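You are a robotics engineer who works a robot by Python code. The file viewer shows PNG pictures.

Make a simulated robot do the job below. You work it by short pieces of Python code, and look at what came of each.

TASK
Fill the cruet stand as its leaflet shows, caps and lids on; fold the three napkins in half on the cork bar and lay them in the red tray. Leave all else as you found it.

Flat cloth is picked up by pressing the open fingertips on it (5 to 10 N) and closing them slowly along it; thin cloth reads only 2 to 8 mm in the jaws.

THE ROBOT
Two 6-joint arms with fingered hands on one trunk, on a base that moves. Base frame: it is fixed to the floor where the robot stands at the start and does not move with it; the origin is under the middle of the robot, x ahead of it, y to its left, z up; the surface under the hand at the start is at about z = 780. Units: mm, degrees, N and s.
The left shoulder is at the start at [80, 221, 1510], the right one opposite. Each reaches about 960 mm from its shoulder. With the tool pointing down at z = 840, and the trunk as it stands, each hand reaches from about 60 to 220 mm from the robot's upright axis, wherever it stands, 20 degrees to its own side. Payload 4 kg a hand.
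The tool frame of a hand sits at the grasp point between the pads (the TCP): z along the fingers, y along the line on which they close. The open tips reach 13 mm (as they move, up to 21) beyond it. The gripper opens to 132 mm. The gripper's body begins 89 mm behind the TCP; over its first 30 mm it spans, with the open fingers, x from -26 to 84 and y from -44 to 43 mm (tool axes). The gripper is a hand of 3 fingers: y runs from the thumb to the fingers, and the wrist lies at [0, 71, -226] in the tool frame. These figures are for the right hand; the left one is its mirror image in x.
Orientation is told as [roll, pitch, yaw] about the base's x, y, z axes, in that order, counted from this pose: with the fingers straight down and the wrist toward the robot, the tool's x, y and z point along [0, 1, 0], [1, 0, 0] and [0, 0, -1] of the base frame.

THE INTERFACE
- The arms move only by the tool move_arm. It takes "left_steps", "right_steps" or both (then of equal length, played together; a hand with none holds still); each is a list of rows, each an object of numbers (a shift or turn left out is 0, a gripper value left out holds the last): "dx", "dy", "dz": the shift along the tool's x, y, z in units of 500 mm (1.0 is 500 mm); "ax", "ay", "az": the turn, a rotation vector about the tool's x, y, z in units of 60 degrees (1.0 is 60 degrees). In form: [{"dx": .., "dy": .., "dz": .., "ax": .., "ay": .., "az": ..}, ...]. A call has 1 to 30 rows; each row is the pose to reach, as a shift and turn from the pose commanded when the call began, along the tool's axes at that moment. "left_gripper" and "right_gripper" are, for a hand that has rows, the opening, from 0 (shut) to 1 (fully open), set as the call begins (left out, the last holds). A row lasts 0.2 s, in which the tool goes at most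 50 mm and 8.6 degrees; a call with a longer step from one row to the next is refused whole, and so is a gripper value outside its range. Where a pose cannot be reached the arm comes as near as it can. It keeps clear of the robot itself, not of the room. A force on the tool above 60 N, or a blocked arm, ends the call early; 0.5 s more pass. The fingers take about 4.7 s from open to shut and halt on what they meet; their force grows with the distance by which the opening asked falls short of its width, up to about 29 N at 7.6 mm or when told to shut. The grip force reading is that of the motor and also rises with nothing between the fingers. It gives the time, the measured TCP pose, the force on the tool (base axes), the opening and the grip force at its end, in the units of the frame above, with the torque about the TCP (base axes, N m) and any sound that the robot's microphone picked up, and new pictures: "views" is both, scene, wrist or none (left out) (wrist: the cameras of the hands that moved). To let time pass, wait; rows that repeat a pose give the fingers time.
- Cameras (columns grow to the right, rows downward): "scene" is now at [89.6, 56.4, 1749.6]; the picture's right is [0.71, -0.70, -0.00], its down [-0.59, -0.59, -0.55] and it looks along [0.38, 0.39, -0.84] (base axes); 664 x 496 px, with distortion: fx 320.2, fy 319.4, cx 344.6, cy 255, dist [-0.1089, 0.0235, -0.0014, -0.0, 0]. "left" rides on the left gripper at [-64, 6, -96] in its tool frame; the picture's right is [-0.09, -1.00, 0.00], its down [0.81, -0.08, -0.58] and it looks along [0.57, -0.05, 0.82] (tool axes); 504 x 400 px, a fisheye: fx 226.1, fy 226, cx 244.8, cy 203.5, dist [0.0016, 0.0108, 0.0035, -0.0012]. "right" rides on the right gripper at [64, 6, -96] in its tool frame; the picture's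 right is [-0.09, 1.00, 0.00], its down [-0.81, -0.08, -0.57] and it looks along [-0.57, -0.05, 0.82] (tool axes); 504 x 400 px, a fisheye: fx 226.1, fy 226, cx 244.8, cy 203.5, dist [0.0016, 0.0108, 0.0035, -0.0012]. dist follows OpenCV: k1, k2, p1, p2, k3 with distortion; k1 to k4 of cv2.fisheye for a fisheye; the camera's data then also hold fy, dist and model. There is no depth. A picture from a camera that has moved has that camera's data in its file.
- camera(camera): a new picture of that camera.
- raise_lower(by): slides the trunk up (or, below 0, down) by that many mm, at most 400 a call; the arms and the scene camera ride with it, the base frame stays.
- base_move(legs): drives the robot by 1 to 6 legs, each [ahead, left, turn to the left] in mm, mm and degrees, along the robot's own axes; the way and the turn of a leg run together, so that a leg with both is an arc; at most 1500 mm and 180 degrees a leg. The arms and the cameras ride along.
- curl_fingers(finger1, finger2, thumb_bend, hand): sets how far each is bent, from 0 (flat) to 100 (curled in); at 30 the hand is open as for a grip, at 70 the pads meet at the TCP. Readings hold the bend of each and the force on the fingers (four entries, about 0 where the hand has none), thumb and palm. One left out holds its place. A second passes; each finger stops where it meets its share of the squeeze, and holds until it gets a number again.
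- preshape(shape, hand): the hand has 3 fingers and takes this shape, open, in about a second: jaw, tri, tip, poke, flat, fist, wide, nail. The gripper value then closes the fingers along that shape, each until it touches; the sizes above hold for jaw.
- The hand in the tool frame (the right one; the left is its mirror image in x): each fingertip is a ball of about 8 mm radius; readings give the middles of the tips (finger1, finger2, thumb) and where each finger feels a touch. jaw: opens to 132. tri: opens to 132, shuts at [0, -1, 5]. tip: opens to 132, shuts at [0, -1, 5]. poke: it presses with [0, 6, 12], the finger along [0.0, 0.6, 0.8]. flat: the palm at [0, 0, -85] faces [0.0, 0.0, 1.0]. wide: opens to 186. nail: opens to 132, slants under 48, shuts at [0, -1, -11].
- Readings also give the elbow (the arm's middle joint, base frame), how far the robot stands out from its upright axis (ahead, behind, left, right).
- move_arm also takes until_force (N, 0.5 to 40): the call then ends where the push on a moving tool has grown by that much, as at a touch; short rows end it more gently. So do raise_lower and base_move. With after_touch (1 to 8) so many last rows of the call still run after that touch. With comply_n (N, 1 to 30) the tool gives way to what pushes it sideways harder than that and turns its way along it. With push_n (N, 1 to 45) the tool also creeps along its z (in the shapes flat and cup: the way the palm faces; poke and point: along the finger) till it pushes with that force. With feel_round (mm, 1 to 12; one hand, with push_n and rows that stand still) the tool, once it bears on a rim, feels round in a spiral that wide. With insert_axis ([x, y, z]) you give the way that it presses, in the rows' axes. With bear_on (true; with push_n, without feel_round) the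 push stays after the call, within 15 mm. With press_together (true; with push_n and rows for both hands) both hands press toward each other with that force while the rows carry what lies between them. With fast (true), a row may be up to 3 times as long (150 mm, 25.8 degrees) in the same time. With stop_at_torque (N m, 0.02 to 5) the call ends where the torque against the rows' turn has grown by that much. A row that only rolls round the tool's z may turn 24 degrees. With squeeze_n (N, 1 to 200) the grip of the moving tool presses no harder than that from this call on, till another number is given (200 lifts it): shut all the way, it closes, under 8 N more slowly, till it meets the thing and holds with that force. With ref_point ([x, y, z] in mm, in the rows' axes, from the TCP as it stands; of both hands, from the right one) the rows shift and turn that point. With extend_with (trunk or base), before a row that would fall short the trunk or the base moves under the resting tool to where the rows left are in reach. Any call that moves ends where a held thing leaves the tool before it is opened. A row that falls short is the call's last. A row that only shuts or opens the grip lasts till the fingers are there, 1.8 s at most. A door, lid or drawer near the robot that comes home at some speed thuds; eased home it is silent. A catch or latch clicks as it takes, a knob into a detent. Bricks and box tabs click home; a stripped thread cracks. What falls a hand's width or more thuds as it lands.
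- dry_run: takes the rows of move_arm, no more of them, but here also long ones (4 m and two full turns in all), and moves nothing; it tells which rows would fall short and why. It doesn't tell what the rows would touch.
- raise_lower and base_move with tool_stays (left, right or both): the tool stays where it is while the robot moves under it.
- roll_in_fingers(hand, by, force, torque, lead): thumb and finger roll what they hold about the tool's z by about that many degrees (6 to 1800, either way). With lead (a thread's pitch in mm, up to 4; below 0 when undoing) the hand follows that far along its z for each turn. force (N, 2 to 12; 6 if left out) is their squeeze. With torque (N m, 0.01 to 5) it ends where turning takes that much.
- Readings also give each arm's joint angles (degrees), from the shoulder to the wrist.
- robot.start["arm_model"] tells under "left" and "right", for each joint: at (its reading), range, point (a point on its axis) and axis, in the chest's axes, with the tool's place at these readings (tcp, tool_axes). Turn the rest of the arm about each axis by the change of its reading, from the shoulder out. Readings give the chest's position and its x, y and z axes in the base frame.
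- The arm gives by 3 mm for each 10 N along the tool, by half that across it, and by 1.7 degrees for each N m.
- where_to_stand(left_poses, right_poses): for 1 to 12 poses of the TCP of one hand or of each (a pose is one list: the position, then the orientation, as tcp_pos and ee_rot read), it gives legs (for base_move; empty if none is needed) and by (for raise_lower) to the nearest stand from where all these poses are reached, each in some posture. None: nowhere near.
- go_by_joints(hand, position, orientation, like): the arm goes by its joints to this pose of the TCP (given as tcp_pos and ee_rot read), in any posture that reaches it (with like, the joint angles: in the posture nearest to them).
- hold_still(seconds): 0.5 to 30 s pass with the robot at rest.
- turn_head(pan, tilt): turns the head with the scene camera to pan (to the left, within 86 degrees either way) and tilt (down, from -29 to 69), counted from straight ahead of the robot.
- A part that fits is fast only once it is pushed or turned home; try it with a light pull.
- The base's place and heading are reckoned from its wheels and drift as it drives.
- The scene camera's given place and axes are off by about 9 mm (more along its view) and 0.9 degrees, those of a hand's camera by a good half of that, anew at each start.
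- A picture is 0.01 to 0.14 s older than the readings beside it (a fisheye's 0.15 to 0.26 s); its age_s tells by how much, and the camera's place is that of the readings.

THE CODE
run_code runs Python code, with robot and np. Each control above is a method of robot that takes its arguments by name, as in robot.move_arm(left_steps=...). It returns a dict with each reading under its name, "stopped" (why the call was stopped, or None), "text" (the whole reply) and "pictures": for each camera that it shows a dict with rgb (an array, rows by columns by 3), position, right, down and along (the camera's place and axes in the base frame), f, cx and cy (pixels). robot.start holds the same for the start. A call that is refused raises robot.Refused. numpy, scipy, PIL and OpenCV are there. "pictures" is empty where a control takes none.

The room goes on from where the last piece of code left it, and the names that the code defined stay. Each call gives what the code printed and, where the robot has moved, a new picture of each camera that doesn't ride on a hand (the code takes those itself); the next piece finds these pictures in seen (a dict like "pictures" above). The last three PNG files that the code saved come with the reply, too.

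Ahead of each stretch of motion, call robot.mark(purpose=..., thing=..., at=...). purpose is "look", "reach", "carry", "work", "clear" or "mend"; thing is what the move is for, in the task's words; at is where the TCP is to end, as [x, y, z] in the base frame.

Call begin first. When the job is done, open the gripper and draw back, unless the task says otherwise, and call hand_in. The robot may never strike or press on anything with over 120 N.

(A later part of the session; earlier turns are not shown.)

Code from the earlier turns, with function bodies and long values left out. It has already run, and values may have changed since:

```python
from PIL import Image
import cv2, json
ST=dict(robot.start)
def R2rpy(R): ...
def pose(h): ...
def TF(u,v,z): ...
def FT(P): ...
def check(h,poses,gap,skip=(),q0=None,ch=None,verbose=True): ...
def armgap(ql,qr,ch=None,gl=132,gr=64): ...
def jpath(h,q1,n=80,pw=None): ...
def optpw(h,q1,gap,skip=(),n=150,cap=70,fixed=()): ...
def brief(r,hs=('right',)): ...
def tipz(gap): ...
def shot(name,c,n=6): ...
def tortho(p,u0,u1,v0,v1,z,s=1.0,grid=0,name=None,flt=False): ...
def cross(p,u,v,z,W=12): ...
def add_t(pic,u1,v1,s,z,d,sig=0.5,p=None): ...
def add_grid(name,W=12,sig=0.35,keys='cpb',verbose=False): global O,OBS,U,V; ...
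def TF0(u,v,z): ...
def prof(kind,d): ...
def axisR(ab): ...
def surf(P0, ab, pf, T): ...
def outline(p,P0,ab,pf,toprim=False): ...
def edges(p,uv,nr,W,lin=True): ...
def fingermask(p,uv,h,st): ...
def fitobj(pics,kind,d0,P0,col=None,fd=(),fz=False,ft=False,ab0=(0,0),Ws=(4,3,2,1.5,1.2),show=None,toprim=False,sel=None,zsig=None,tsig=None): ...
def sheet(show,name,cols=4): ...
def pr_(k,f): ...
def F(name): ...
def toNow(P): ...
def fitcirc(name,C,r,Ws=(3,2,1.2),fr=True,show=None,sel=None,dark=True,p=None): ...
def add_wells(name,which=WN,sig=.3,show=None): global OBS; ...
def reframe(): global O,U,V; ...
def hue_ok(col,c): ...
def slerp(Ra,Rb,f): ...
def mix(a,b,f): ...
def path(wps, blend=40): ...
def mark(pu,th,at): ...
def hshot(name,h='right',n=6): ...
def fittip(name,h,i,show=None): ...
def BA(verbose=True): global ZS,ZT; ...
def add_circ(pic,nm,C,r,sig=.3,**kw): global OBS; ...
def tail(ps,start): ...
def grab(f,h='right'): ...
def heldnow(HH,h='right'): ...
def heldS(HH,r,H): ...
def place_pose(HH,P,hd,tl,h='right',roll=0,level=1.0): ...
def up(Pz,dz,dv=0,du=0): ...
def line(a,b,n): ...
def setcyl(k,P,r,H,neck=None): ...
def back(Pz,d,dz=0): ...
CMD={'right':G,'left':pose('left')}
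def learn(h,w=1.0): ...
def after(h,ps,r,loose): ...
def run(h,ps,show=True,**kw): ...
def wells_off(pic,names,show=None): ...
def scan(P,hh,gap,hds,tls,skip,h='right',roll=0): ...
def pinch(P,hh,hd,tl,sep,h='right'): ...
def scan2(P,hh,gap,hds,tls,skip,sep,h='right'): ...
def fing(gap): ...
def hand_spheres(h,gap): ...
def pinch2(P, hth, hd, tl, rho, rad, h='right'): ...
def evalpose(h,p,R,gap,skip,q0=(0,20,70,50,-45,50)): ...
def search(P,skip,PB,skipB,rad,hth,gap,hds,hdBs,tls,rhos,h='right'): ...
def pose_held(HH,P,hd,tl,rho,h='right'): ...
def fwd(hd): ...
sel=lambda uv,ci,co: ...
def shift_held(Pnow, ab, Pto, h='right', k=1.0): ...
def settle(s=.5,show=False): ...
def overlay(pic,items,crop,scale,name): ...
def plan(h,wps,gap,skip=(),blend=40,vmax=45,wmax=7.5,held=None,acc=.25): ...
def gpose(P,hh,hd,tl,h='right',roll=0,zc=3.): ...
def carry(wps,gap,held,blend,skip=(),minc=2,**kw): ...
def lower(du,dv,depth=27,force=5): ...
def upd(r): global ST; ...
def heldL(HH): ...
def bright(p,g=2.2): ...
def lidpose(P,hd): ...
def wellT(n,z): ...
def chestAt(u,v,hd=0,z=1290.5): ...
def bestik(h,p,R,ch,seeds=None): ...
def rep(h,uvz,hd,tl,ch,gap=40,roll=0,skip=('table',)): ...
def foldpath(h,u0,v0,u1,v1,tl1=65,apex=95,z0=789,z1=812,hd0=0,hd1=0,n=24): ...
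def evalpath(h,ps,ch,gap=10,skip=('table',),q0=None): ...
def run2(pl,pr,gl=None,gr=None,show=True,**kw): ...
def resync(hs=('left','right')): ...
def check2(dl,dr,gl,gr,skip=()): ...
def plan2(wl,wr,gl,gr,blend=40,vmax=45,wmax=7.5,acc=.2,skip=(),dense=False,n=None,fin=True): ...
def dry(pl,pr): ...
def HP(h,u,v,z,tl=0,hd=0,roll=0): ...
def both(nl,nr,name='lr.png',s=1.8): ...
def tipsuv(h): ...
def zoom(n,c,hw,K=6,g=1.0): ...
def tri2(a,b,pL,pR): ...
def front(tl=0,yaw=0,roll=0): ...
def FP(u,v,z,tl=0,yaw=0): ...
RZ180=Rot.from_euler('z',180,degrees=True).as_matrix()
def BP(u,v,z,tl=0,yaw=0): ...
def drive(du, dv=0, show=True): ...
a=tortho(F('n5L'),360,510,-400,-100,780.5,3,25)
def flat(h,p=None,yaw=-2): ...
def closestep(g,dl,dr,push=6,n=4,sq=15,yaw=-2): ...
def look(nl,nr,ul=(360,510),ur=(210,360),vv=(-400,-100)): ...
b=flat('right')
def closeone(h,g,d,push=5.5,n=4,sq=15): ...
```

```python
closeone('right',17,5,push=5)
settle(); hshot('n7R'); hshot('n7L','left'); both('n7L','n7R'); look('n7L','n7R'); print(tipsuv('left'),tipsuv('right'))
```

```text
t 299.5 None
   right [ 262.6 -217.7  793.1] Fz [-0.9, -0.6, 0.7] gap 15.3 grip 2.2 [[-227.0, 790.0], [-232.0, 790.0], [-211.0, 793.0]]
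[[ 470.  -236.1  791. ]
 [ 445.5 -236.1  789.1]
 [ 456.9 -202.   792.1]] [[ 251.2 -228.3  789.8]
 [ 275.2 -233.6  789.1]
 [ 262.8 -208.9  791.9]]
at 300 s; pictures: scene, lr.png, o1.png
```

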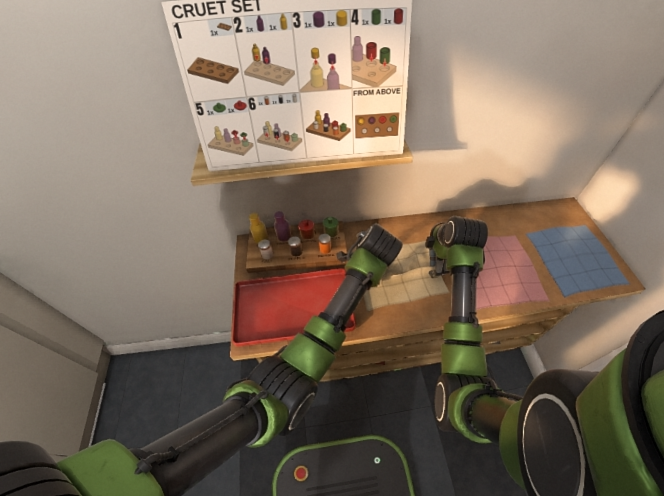

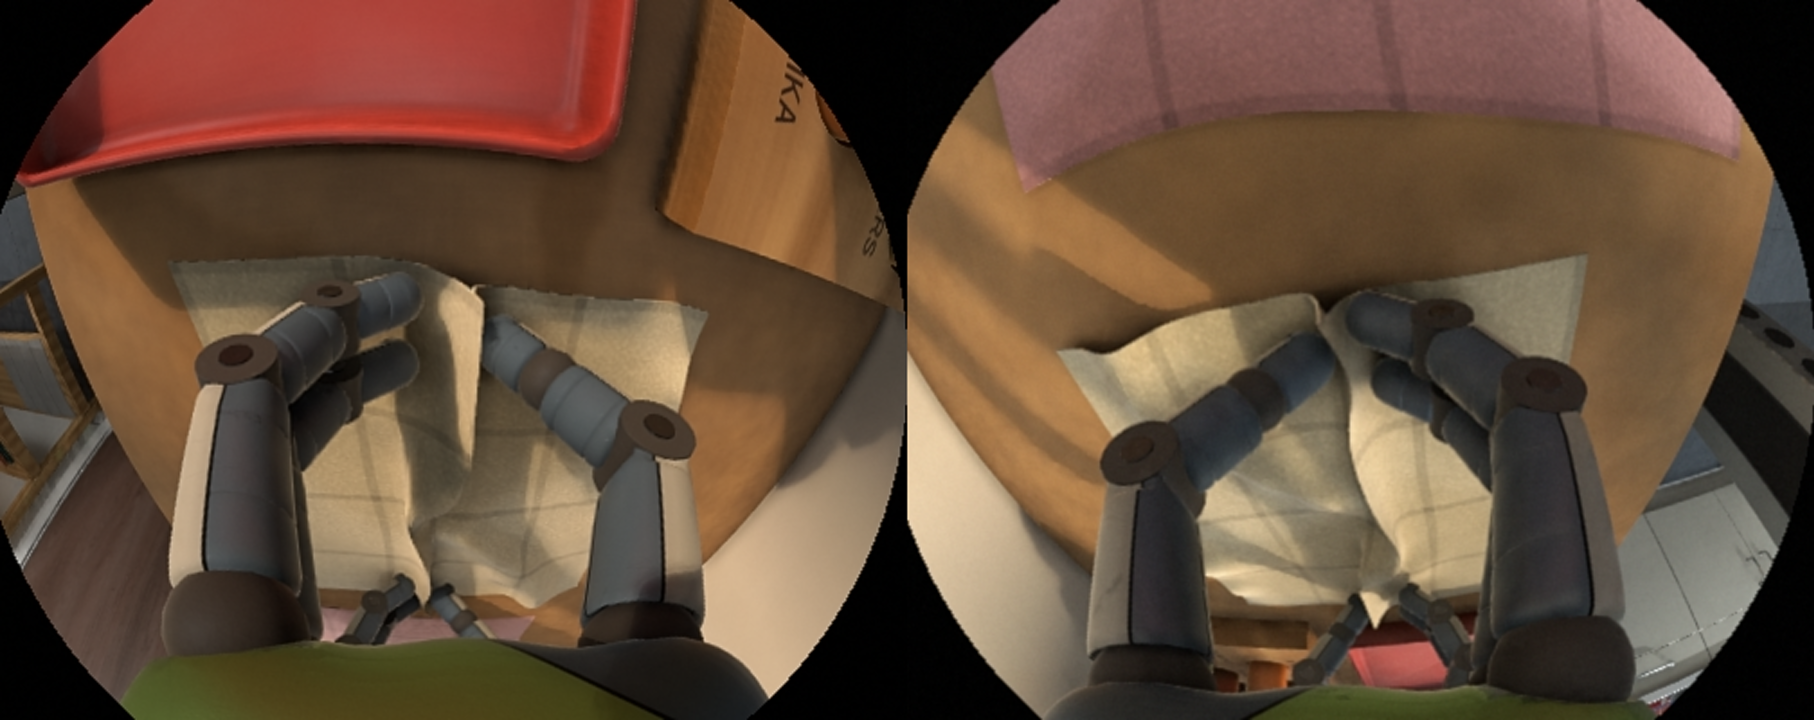

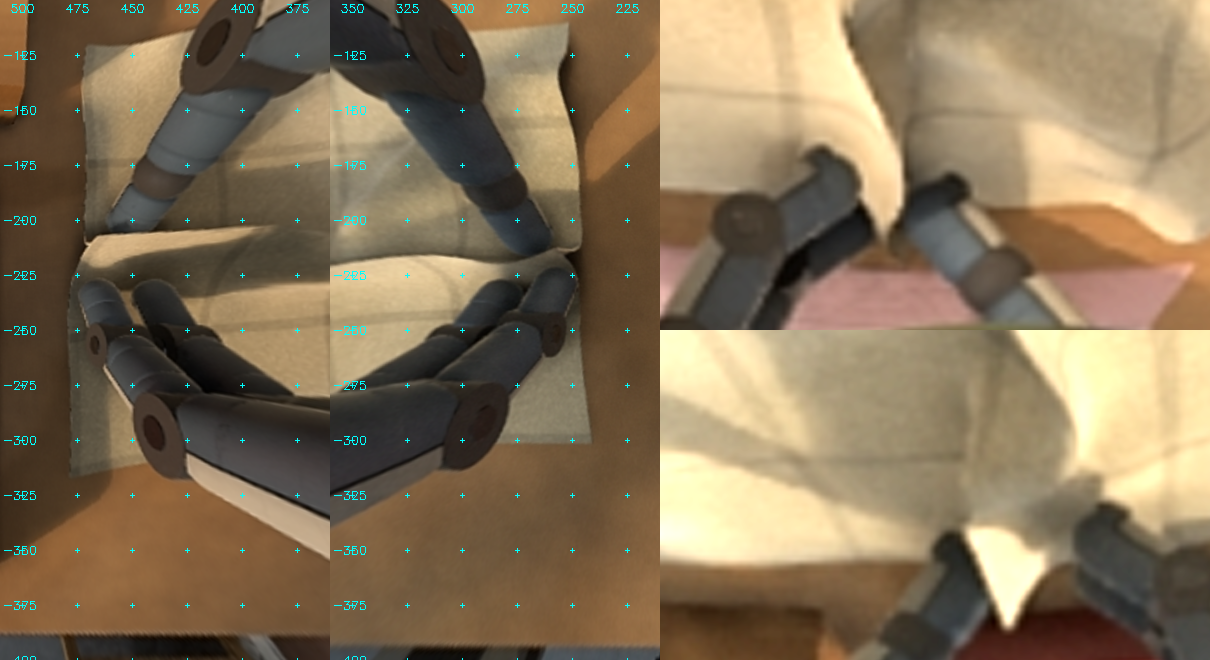

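```python
mark('mend','cream napkin',TF(262,-202,795))
b=flat('right'); p=FT(b[0])
T=BP(262,-201,800,0,-2)
r=run('right',[up(b,5,2),BP(262,-211,800,0,-2),BP(262,-207,800,0,-2),BP(262,-203,800,0,-2),T,T],grip=48)
settle(); hshot('n8R'); hshot('n8L','left'); both('n8L','n8R'); look('n8L','n8R'); print(tipsuv('left'),tipsuv('right'))
```

```text
t=301.6 stopped=None
 right: uvz [ 261.4 -201.1  800.2] rot [0.2, -0.2, 168.2] F [0.0, -0.3, -0.1] M [0.03, -0.02, 0.0] gap 47.5 grip 0.1 tips [[12.6, 32.1, 5.3], [-11.6, 32.1, 5.1], [-0.6, -32.8, 3.4]] ff [0.1, 0.1, 0.0, 0.1, 0.1, 0.1] q [15.7, 14.3, 0.0, 97.4, 9.0, -72.7, 166.6] 
 ["right joints allow a turn about the tool's z of: [0.0, -90.0]"]
 cmd [ 261.8 -201.   800. ] [ 1.000e-01 -1.000e-01  1.683e+02]
[[ 469.8 -235.8  790.9]
 [ 445.4 -235.9  789. ]
 [ 456.7 -201.7  792. ]] [[ 250.2 -233.3  795.1]
 [ 274.4 -232.5  795.2]
 [ 261.2 -168.   796.7]]
at 302 s; pictures: scene, lr.png, o1.png
```

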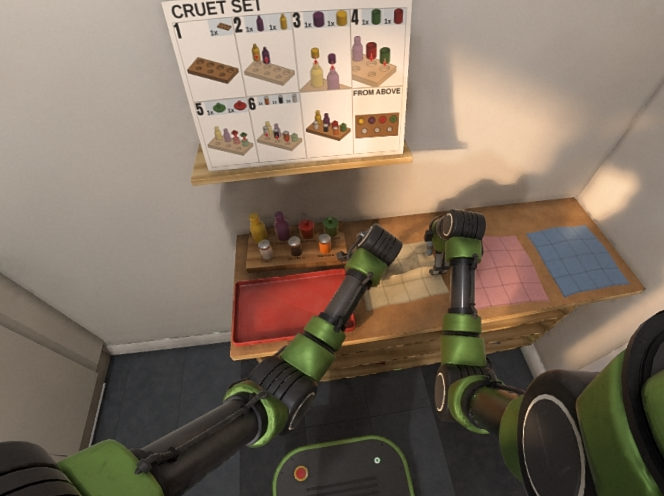

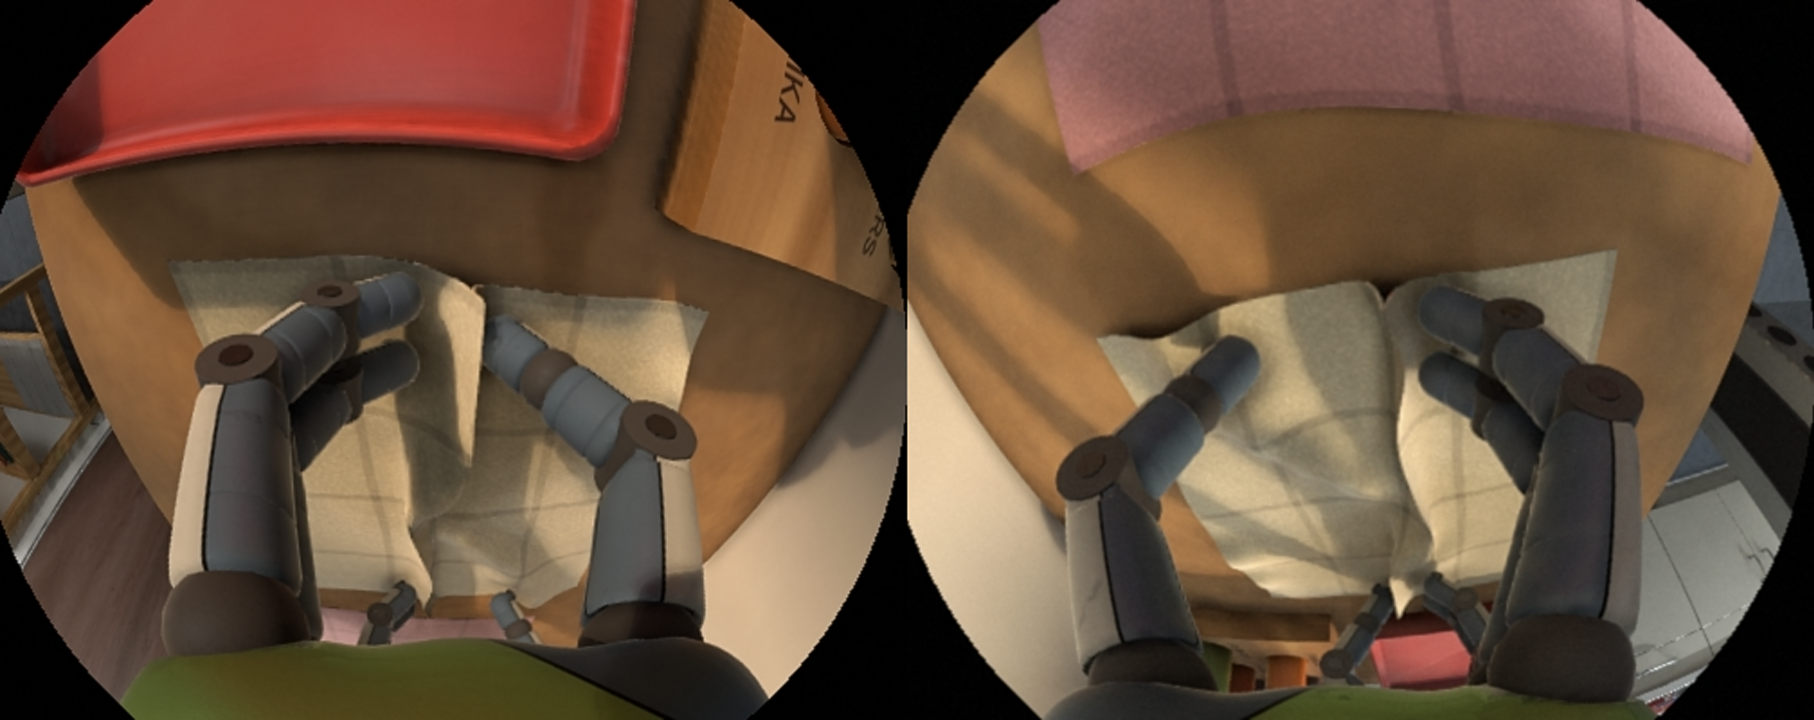

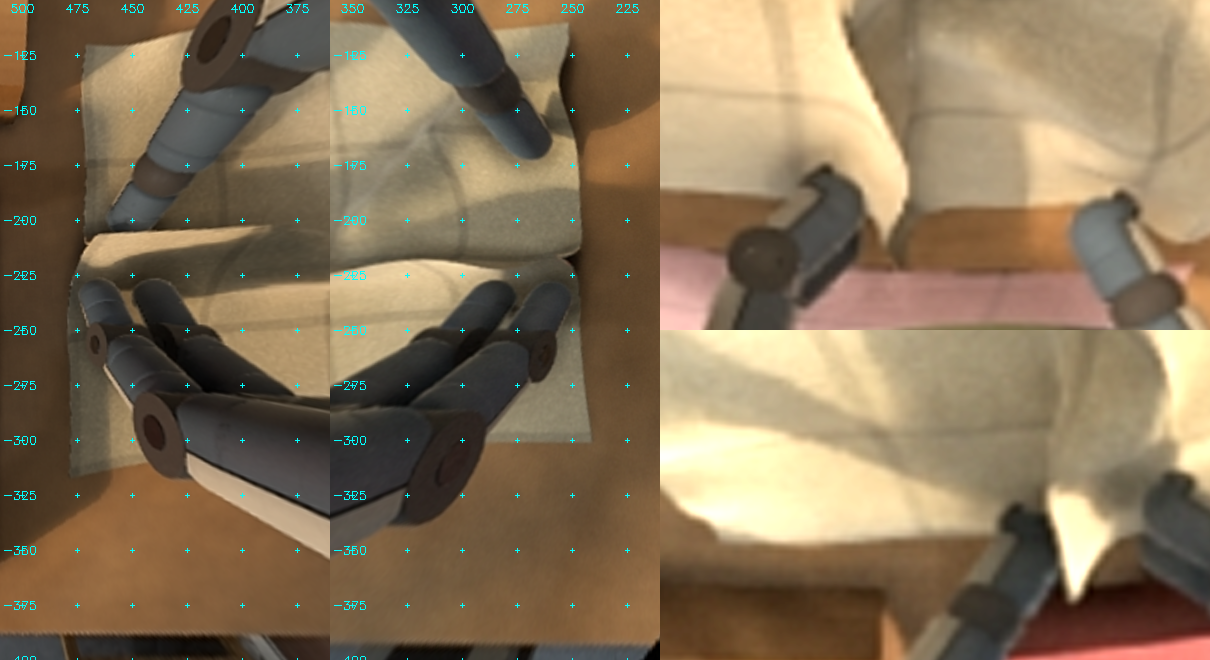

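```python
def pitched(h,tl,yaw=-2): return (CMD[h][0],front(tl,yaw)@RZ180)
def rep1(h): print('  ',h,FT(pose(h)[0]),R2rpy(pose(h)[1]).round(1),'F',ST[h+'_wrist_force'],'M',ST[h+'_moment'],'gap',ST[h+'_finger_gap'],'grip',ST[h+'_grasp_force'],tipsuv(h)[:,1:].round(0).tolist())
def closeone(h,g,d,push=5.5,n=4,sq=15,tl=-3):
    b=pitched(h,tl); fr=[.45,.8,1]+[1]*(n-3)
    r=run(h,[up(b,0,d*f) for f in fr],grip=g,push_n=push,squeeze_n=sq,show=False)
    print('t',ST['clock'],r['stopped']); rep1(h)
b=pitched('right',-2.5)
r=run('right',[up(b,-2)]*4,push_n=6,show=False); rep1('right')
closeone('right',33,-7,tl=-3); closeone('right',19,-6,tl=-4)
settle(); hshot('n9R'); hshot('n9L','left'); both('n9L','n9R'); look('n9L','n9R'); print(tipsuv('left'),tipsuv('right'))
```

```text
right [ 262.1 -200.2  795.5] [  0.2  -2.2 168.4] F [0.1, 0.2, 6.4] M [0.07, -0.29, 0.03] gap 47.7 grip 0.1 [[-233.0, 792.0], [-232.0, 792.0], [-168.0, 791.0]]
t 305.2 stopped in row 4 (right hand): the held thing left the tool; the commanded pose is now the measured one
   right [ 261.8 -208.6  795.1] [  0.   -3.2 168.4] F [-2.4, -0.2, 3.5] M [0.1, -0.06, -0.02] gap 31.6 grip 0.1 [[-233.0, 792.0], [-234.0, 791.0], [-186.0, 790.0]]
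t 306.7 None
   right [ 261.8 -215.1  795.2] [-1.000e-01 -4.100e+00  1.684e+02] F [-2.8, -0.1, 4.5] M [0.06, 0.02, 0.0] gap 19.5 grip 0.0 [[-233.0, 792.0], [-232.0, 792.0], [-200.0, 791.0]]
[[ 469.9 -236.   791.4]
 [ 445.4 -236.1  789.5]
 [ 456.6 -202.1  791.4]] [[ 250.1 -232.9  792.8]
 [ 274.3 -231.7  792.8]
 [ 261.4 -198.5  791. ]]
at 307 s; pictures: scene, lr.png, o1.png
```

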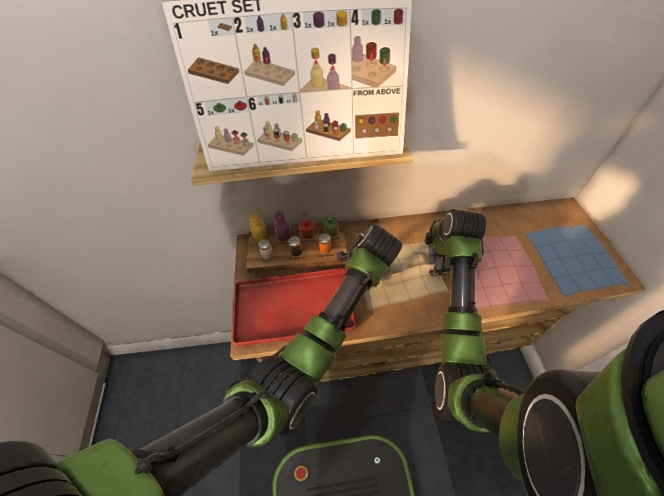

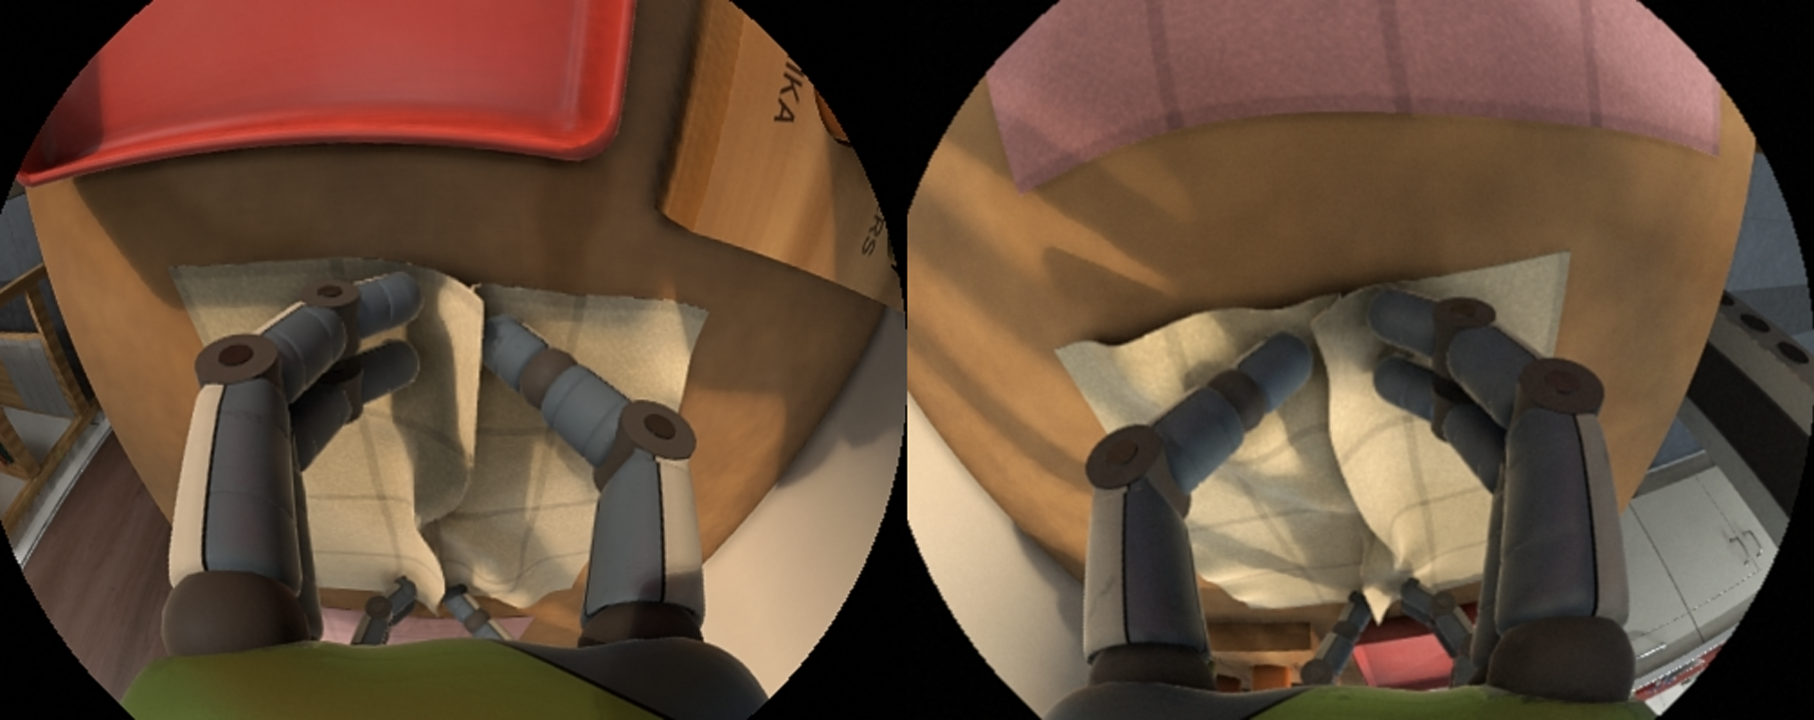

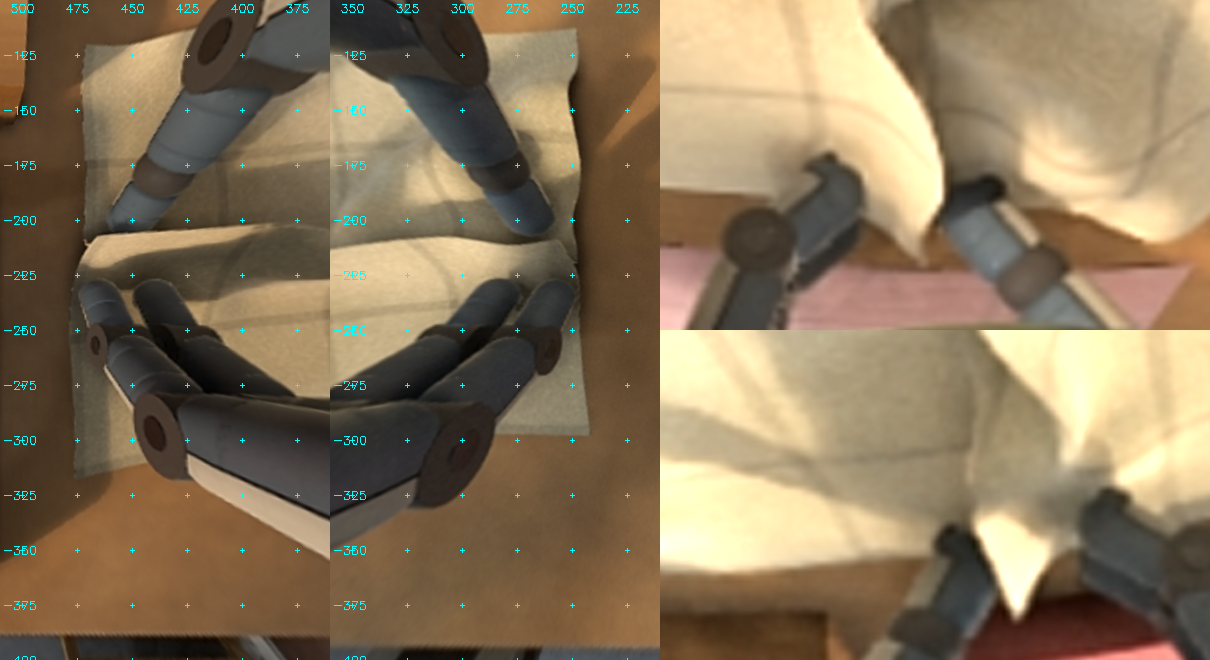

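```python
b=pitched('right',-2)
T=BP(262,-201.5,799.5,-2,-2)
r=run('right',[up(b,4.5,2),BP(262,-209,799.5,-2,-2),BP(262,-205,799.5,-2,-2),T,T],grip=48,show=False); rep1('right')
b=pitched('right',-1.5)
r=run('right',[up(b,-2)]*4,push_n=7,show=False); rep1('right')
hshot('n10R')
b=pitched('right',-2.2)
r=run('right',[up(b,0,-d) for d in (2.5,4.5,6.5,8,9.5,11,12,12,12,12)],grip=19,push_n=7,squeeze_n=5,show=False); print(ST['clock'],r['stopped']); rep1('right')
settle(); rep1('right'); hshot('n11R'); hshot('n11L','left'); look('n11L','n11R')
Image.fromarray(np.hstack([tortho(F(n),210,360,-330,-90,780.5,4,25) for n in('n10R','n11R')])).save('o2.png')
```

```text
right [ 262.1 -200.4  797.1] [  0.   -2.5 168.4] F [-0.7, -0.4, 0.6] M [0.05, -0.11, 0.02] gap 49.1 grip 0.0 [[-233.0, 793.0], [-232.0, 793.0], [-167.0, 791.0]]
   right [ 262.4 -199.5  794.7] [  0.   -1.  168.4] F [-0.6, 1.1, 8.3] M [-0.06, -0.45, 0.03] gap 48.2 grip 0.1 [[-232.0, 790.0], [-231.0, 790.0], [-166.0, 791.0]]
311.7 stopped in row 9 (right hand): the held thing left the tool; the commanded pose is now the measured one
   right [ 261.9 -210.   794.9] [ -0.2  -1.7 168.4] F [-0.3, 0.0, 3.4] M [0.04, -0.01, -0.01] gap 19.0 grip 0.1 [[-228.0, 790.0], [-226.0, 791.0], [-192.0, 790.0]]
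   right [ 261.9 -210.2  795.3] [ -0.2  -1.8 168.4] F [-0.9, -0.7, 3.6] M [0.04, 0.0, -0.03] gap 18.3 grip 0.1 [[-228.0, 790.0], [-226.0, 792.0], [-192.0, 791.0]]
at 312 s; pictures: scene, o1.png, o2.png
```

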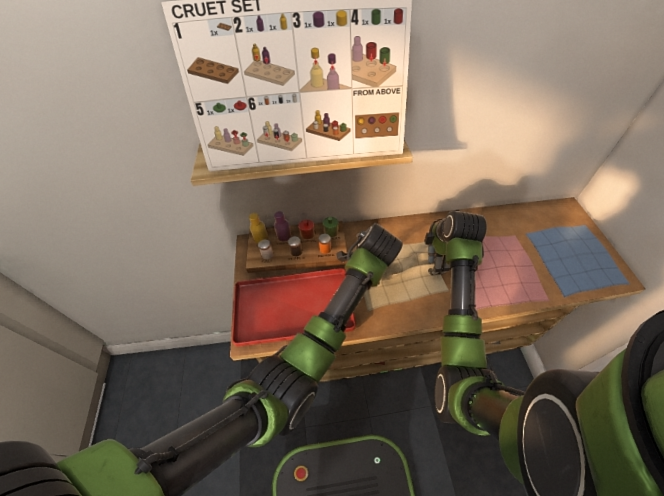

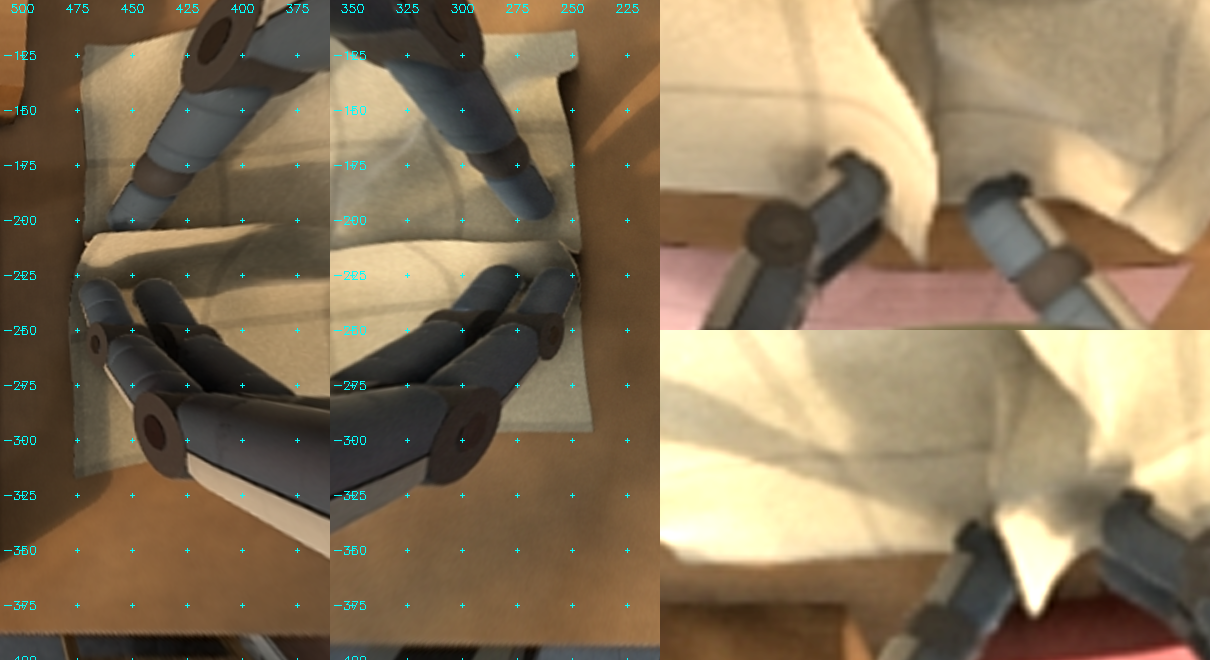

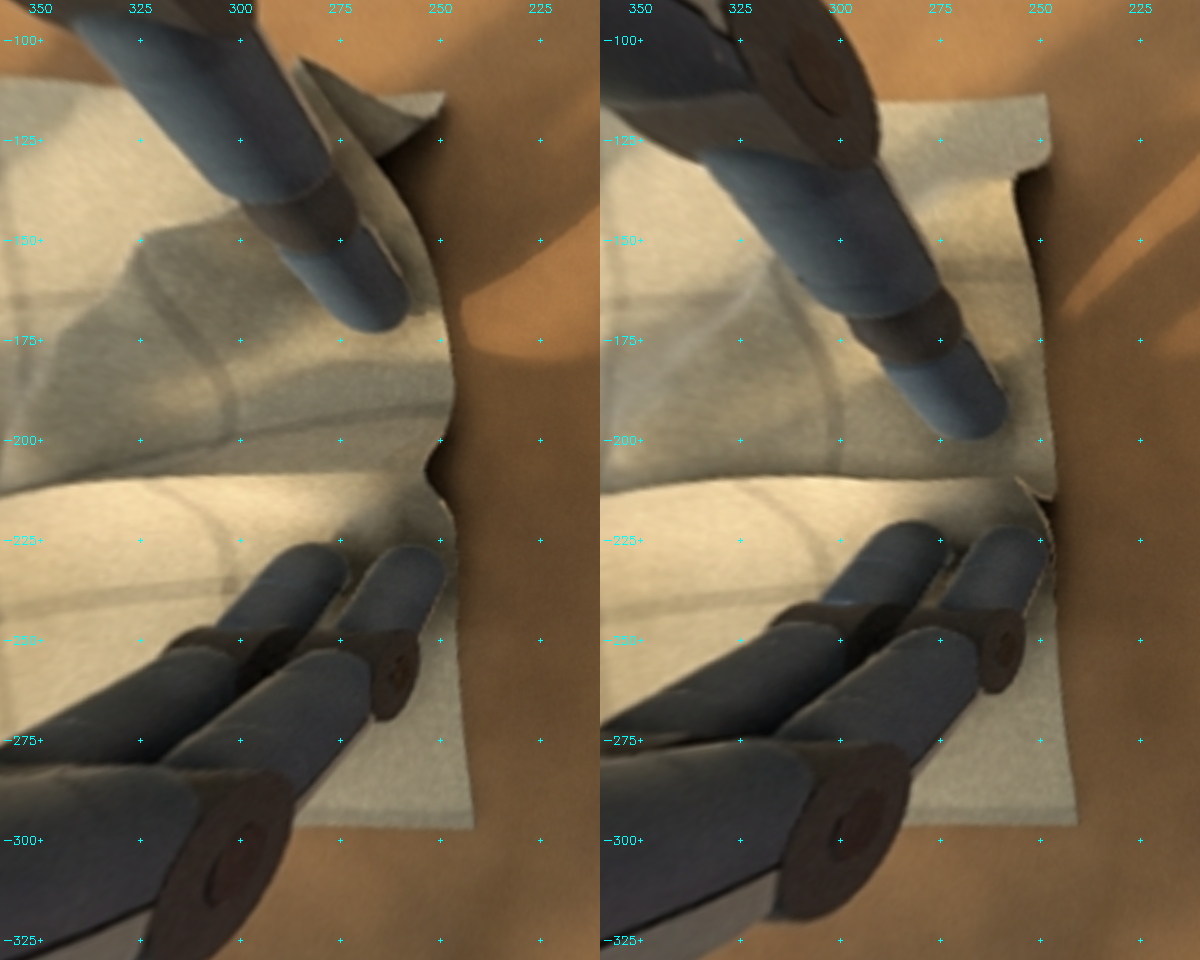

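```python
b=pitched('right',0)
r=run('right',[up(b,9),up(b,17)],show=False); rep1('right')
T=BP(262,-197.5,811,0,-2)
r=run('right',[BP(262,-205,812,0,-2),BP(262,-201,812,0,-2),BP(262,-198,812,0,-2),T,T],grip=50,show=False); rep1('right')
settle(); hshot('n12R'); hshot('n12L','left'); look('n12L','n12R')
Image.fromarray(np.hstack([tortho(F(n),210,360,-330,-90,780.5,4,25) for n in('n12R',)])).save('o2.png')
```

```text
right [ 261.9 -209.5  810.6] [  0.    0.4 168.4] F [0.0, -0.3, -0.1] M [0.04, 0.0, 0.0] gap 19.7 grip 0.0 [[-227.0, 805.0], [-225.0, 806.0], [-191.0, 807.0]]
   right [ 262.  -197.5  810.6] [  0.    0.3 168.4] F [-0.4, -0.3, 0.6] M [0.03, -0.07, 0.02] gap 49.8 grip 0.1 [[-231.0, 806.0], [-230.0, 805.0], [-163.0, 806.0]]
at 315 s; pictures: scene, o1.png, o2.png
```

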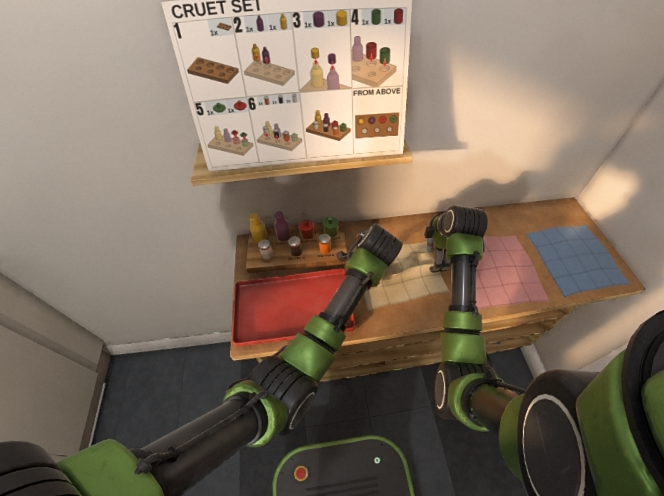

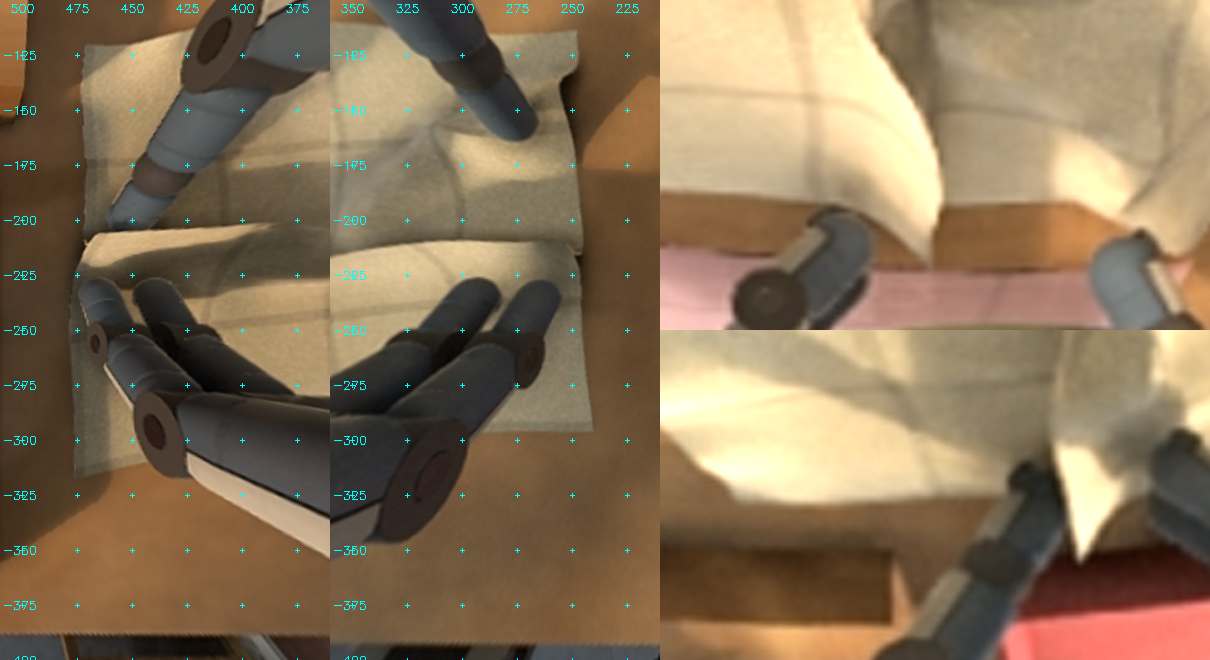

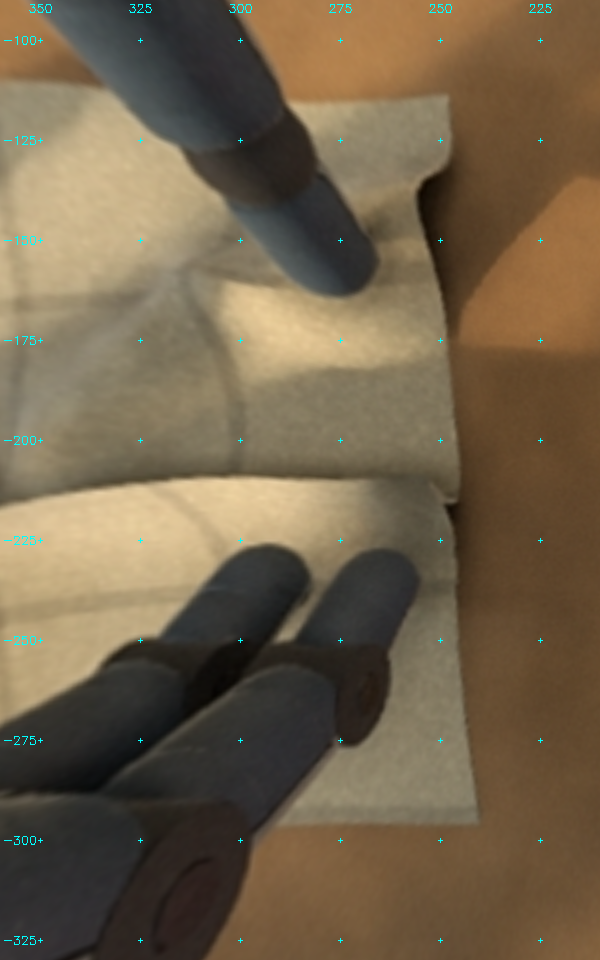

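```python
r=run('right',[BP(262,-198,805,-.5,-2),BP(262,-199,800,-1,-2)],show=False)
b=pitched('right',-1.2)
r=run('right',[up(b,-2)]*4,push_n=7,show=False); rep1('right')
b=pitched('right',-1.8)
r=run('right',[up(b,0,-d) for d in (2.5,4.5,6.5,8,9.5,11,12,12,12,12)],grip=17,push_n=7,squeeze_n=5,show=False); print(ST['clock'],r['stopped']); rep1('right')
settle(); rep1('right'); hshot('n13R'); hshot('n13L','left'); look('n13L','n13R'); both('n13L','n13R')
Image.fromarray(np.hstack([tortho(F(n),210,360,-330,-90,780.5,4,25) for n in('n13R',)])).save('o2.png')
```

```text
right [ 262.4 -198.6  794.5] [ -0.2  -0.5 168.3] F [-0.7, 1.5, 9.1] M [0.04, 0.07, -0.01] gap 50.3 grip 0.0 [[-232.0, 790.0], [-231.0, 790.0], [-164.0, 790.0]]
319.0 None
   right [ 261.9 -209.8  794.1] [ 1.000e-01 -1.700e+00  1.683e+02] F [2.4, -1.3, 7.4] M [0.03, -0.02, -0.01] gap 15.5 grip 1.6 [[-224.0, 790.0], [-222.0, 790.0], [-194.0, 791.0]]
   right [ 261.9 -209.9  794.2] [ 1.000e-01 -1.800e+00  1.683e+02] F [2.3, -1.3, 7.6] M [0.03, -0.01, -0.01] gap 15.5 grip 0.5 [[-224.0, 790.0], [-222.0, 790.0], [-195.0, 791.0]]
at 320 s; pictures: scene, o1.png, lr.png, o2.png
```

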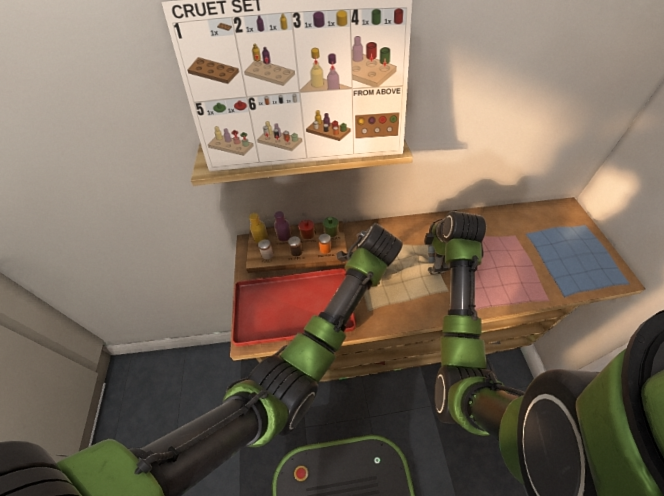

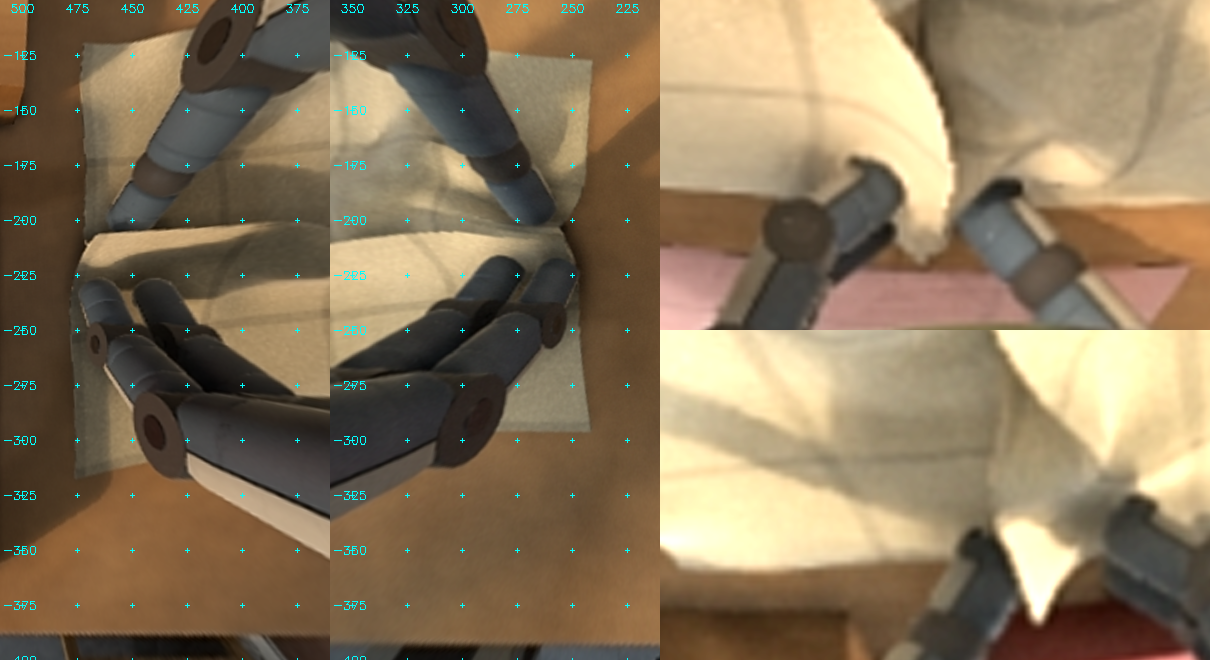

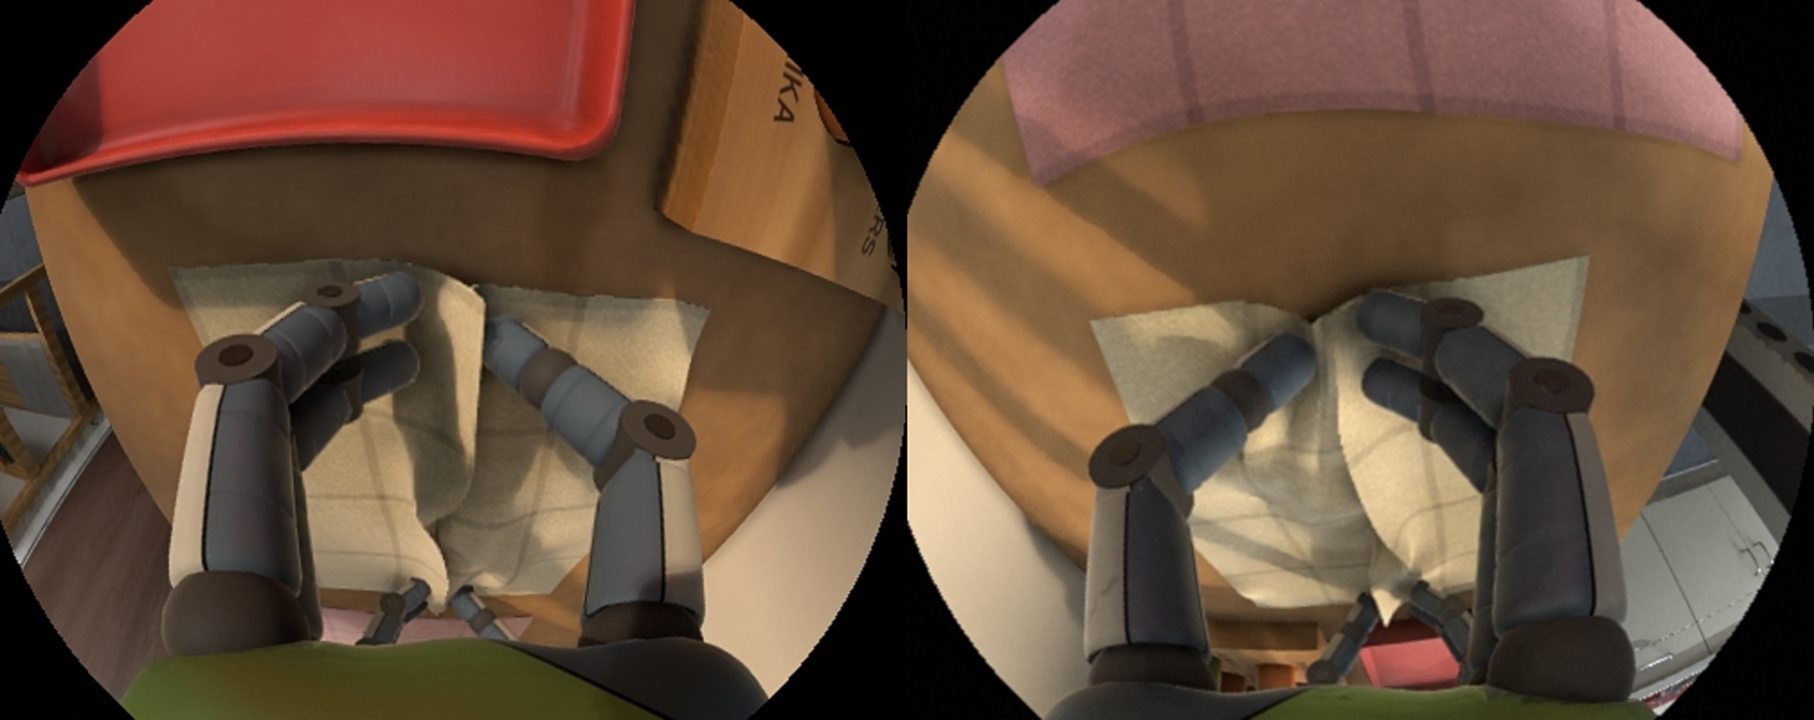

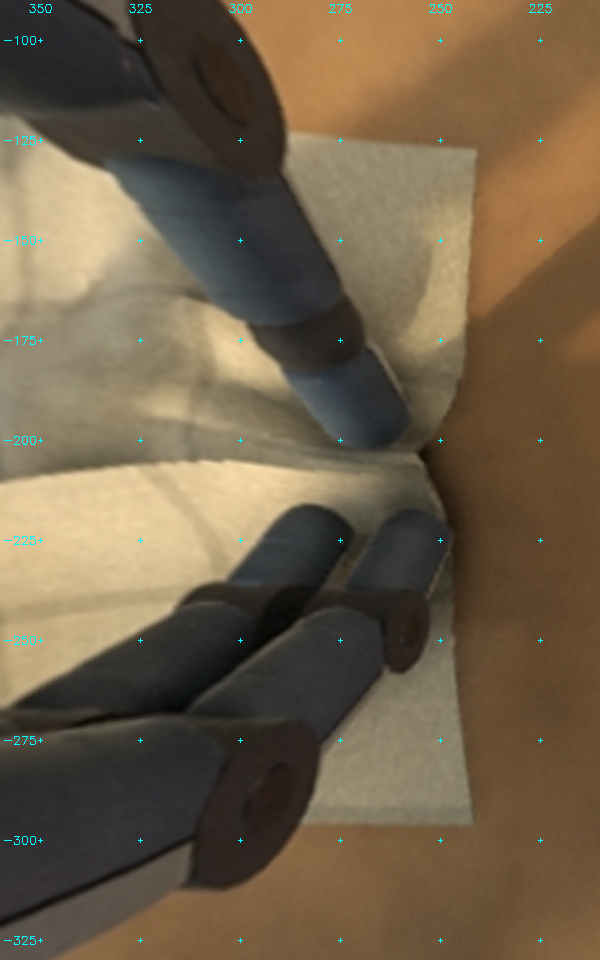

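```python
mark('work','cream napkin',TF(262,-210,795))
a,b=pitched('left',-1.5),pitched('right',-1.5)
r=run2([a]*9,[b]*9,gl=0,gr=0,push_n=5,squeeze_n=7,show=False); print(ST['clock'],r['stopped']); rep1('left'); rep1('right')
settle(); rep1('left'); rep1('right'); hshot('n14R'); hshot('n14L','left'); look('n14L','n14R'); both('n14L','n14R')
```

```text
321.6 None
   left [ 457.1 -219.7  795.4] [ -0.4  -1.5 168.4] F [-0.7, -0.4, 5.3] M [0.15, 0.1, 0.06] gap 0.0 grip 7.2 [[-223.0, 790.0], [-220.0, 791.0], [-206.0, 791.0]]
   right [ 262.1 -211.6  792.8] [  0.   -2.2 168.3] F [-0.3, -0.3, 4.3] M [0.04, 0.07, 0.0] gap 10.6 grip 7.1 [[-221.0, 790.0], [-220.0, 789.0], [-201.0, 791.0]]
   left [ 457.2 -219.8  795.3] [ -0.4  -1.5 168.4] F [-0.1, -0.7, 5.5] M [0.14, 0.16, 0.05] gap 0.0 grip 7.3 [[-223.0, 790.0], [-220.0, 791.0], [-206.0, 791.0]]
   right [ 262.1 -211.7  792.8] [ 1.000e-01 -2.100e+00  1.683e+02] F [-0.5, -0.8, 5.2] M [0.08, 0.03, 0.01] gap 10.6 grip 7.0 [[-221.0, 790.0], [-220.0, 789.0], [-202.0, 791.0]]
at 322 s; pictures: scene, o1.png, lr.png
```

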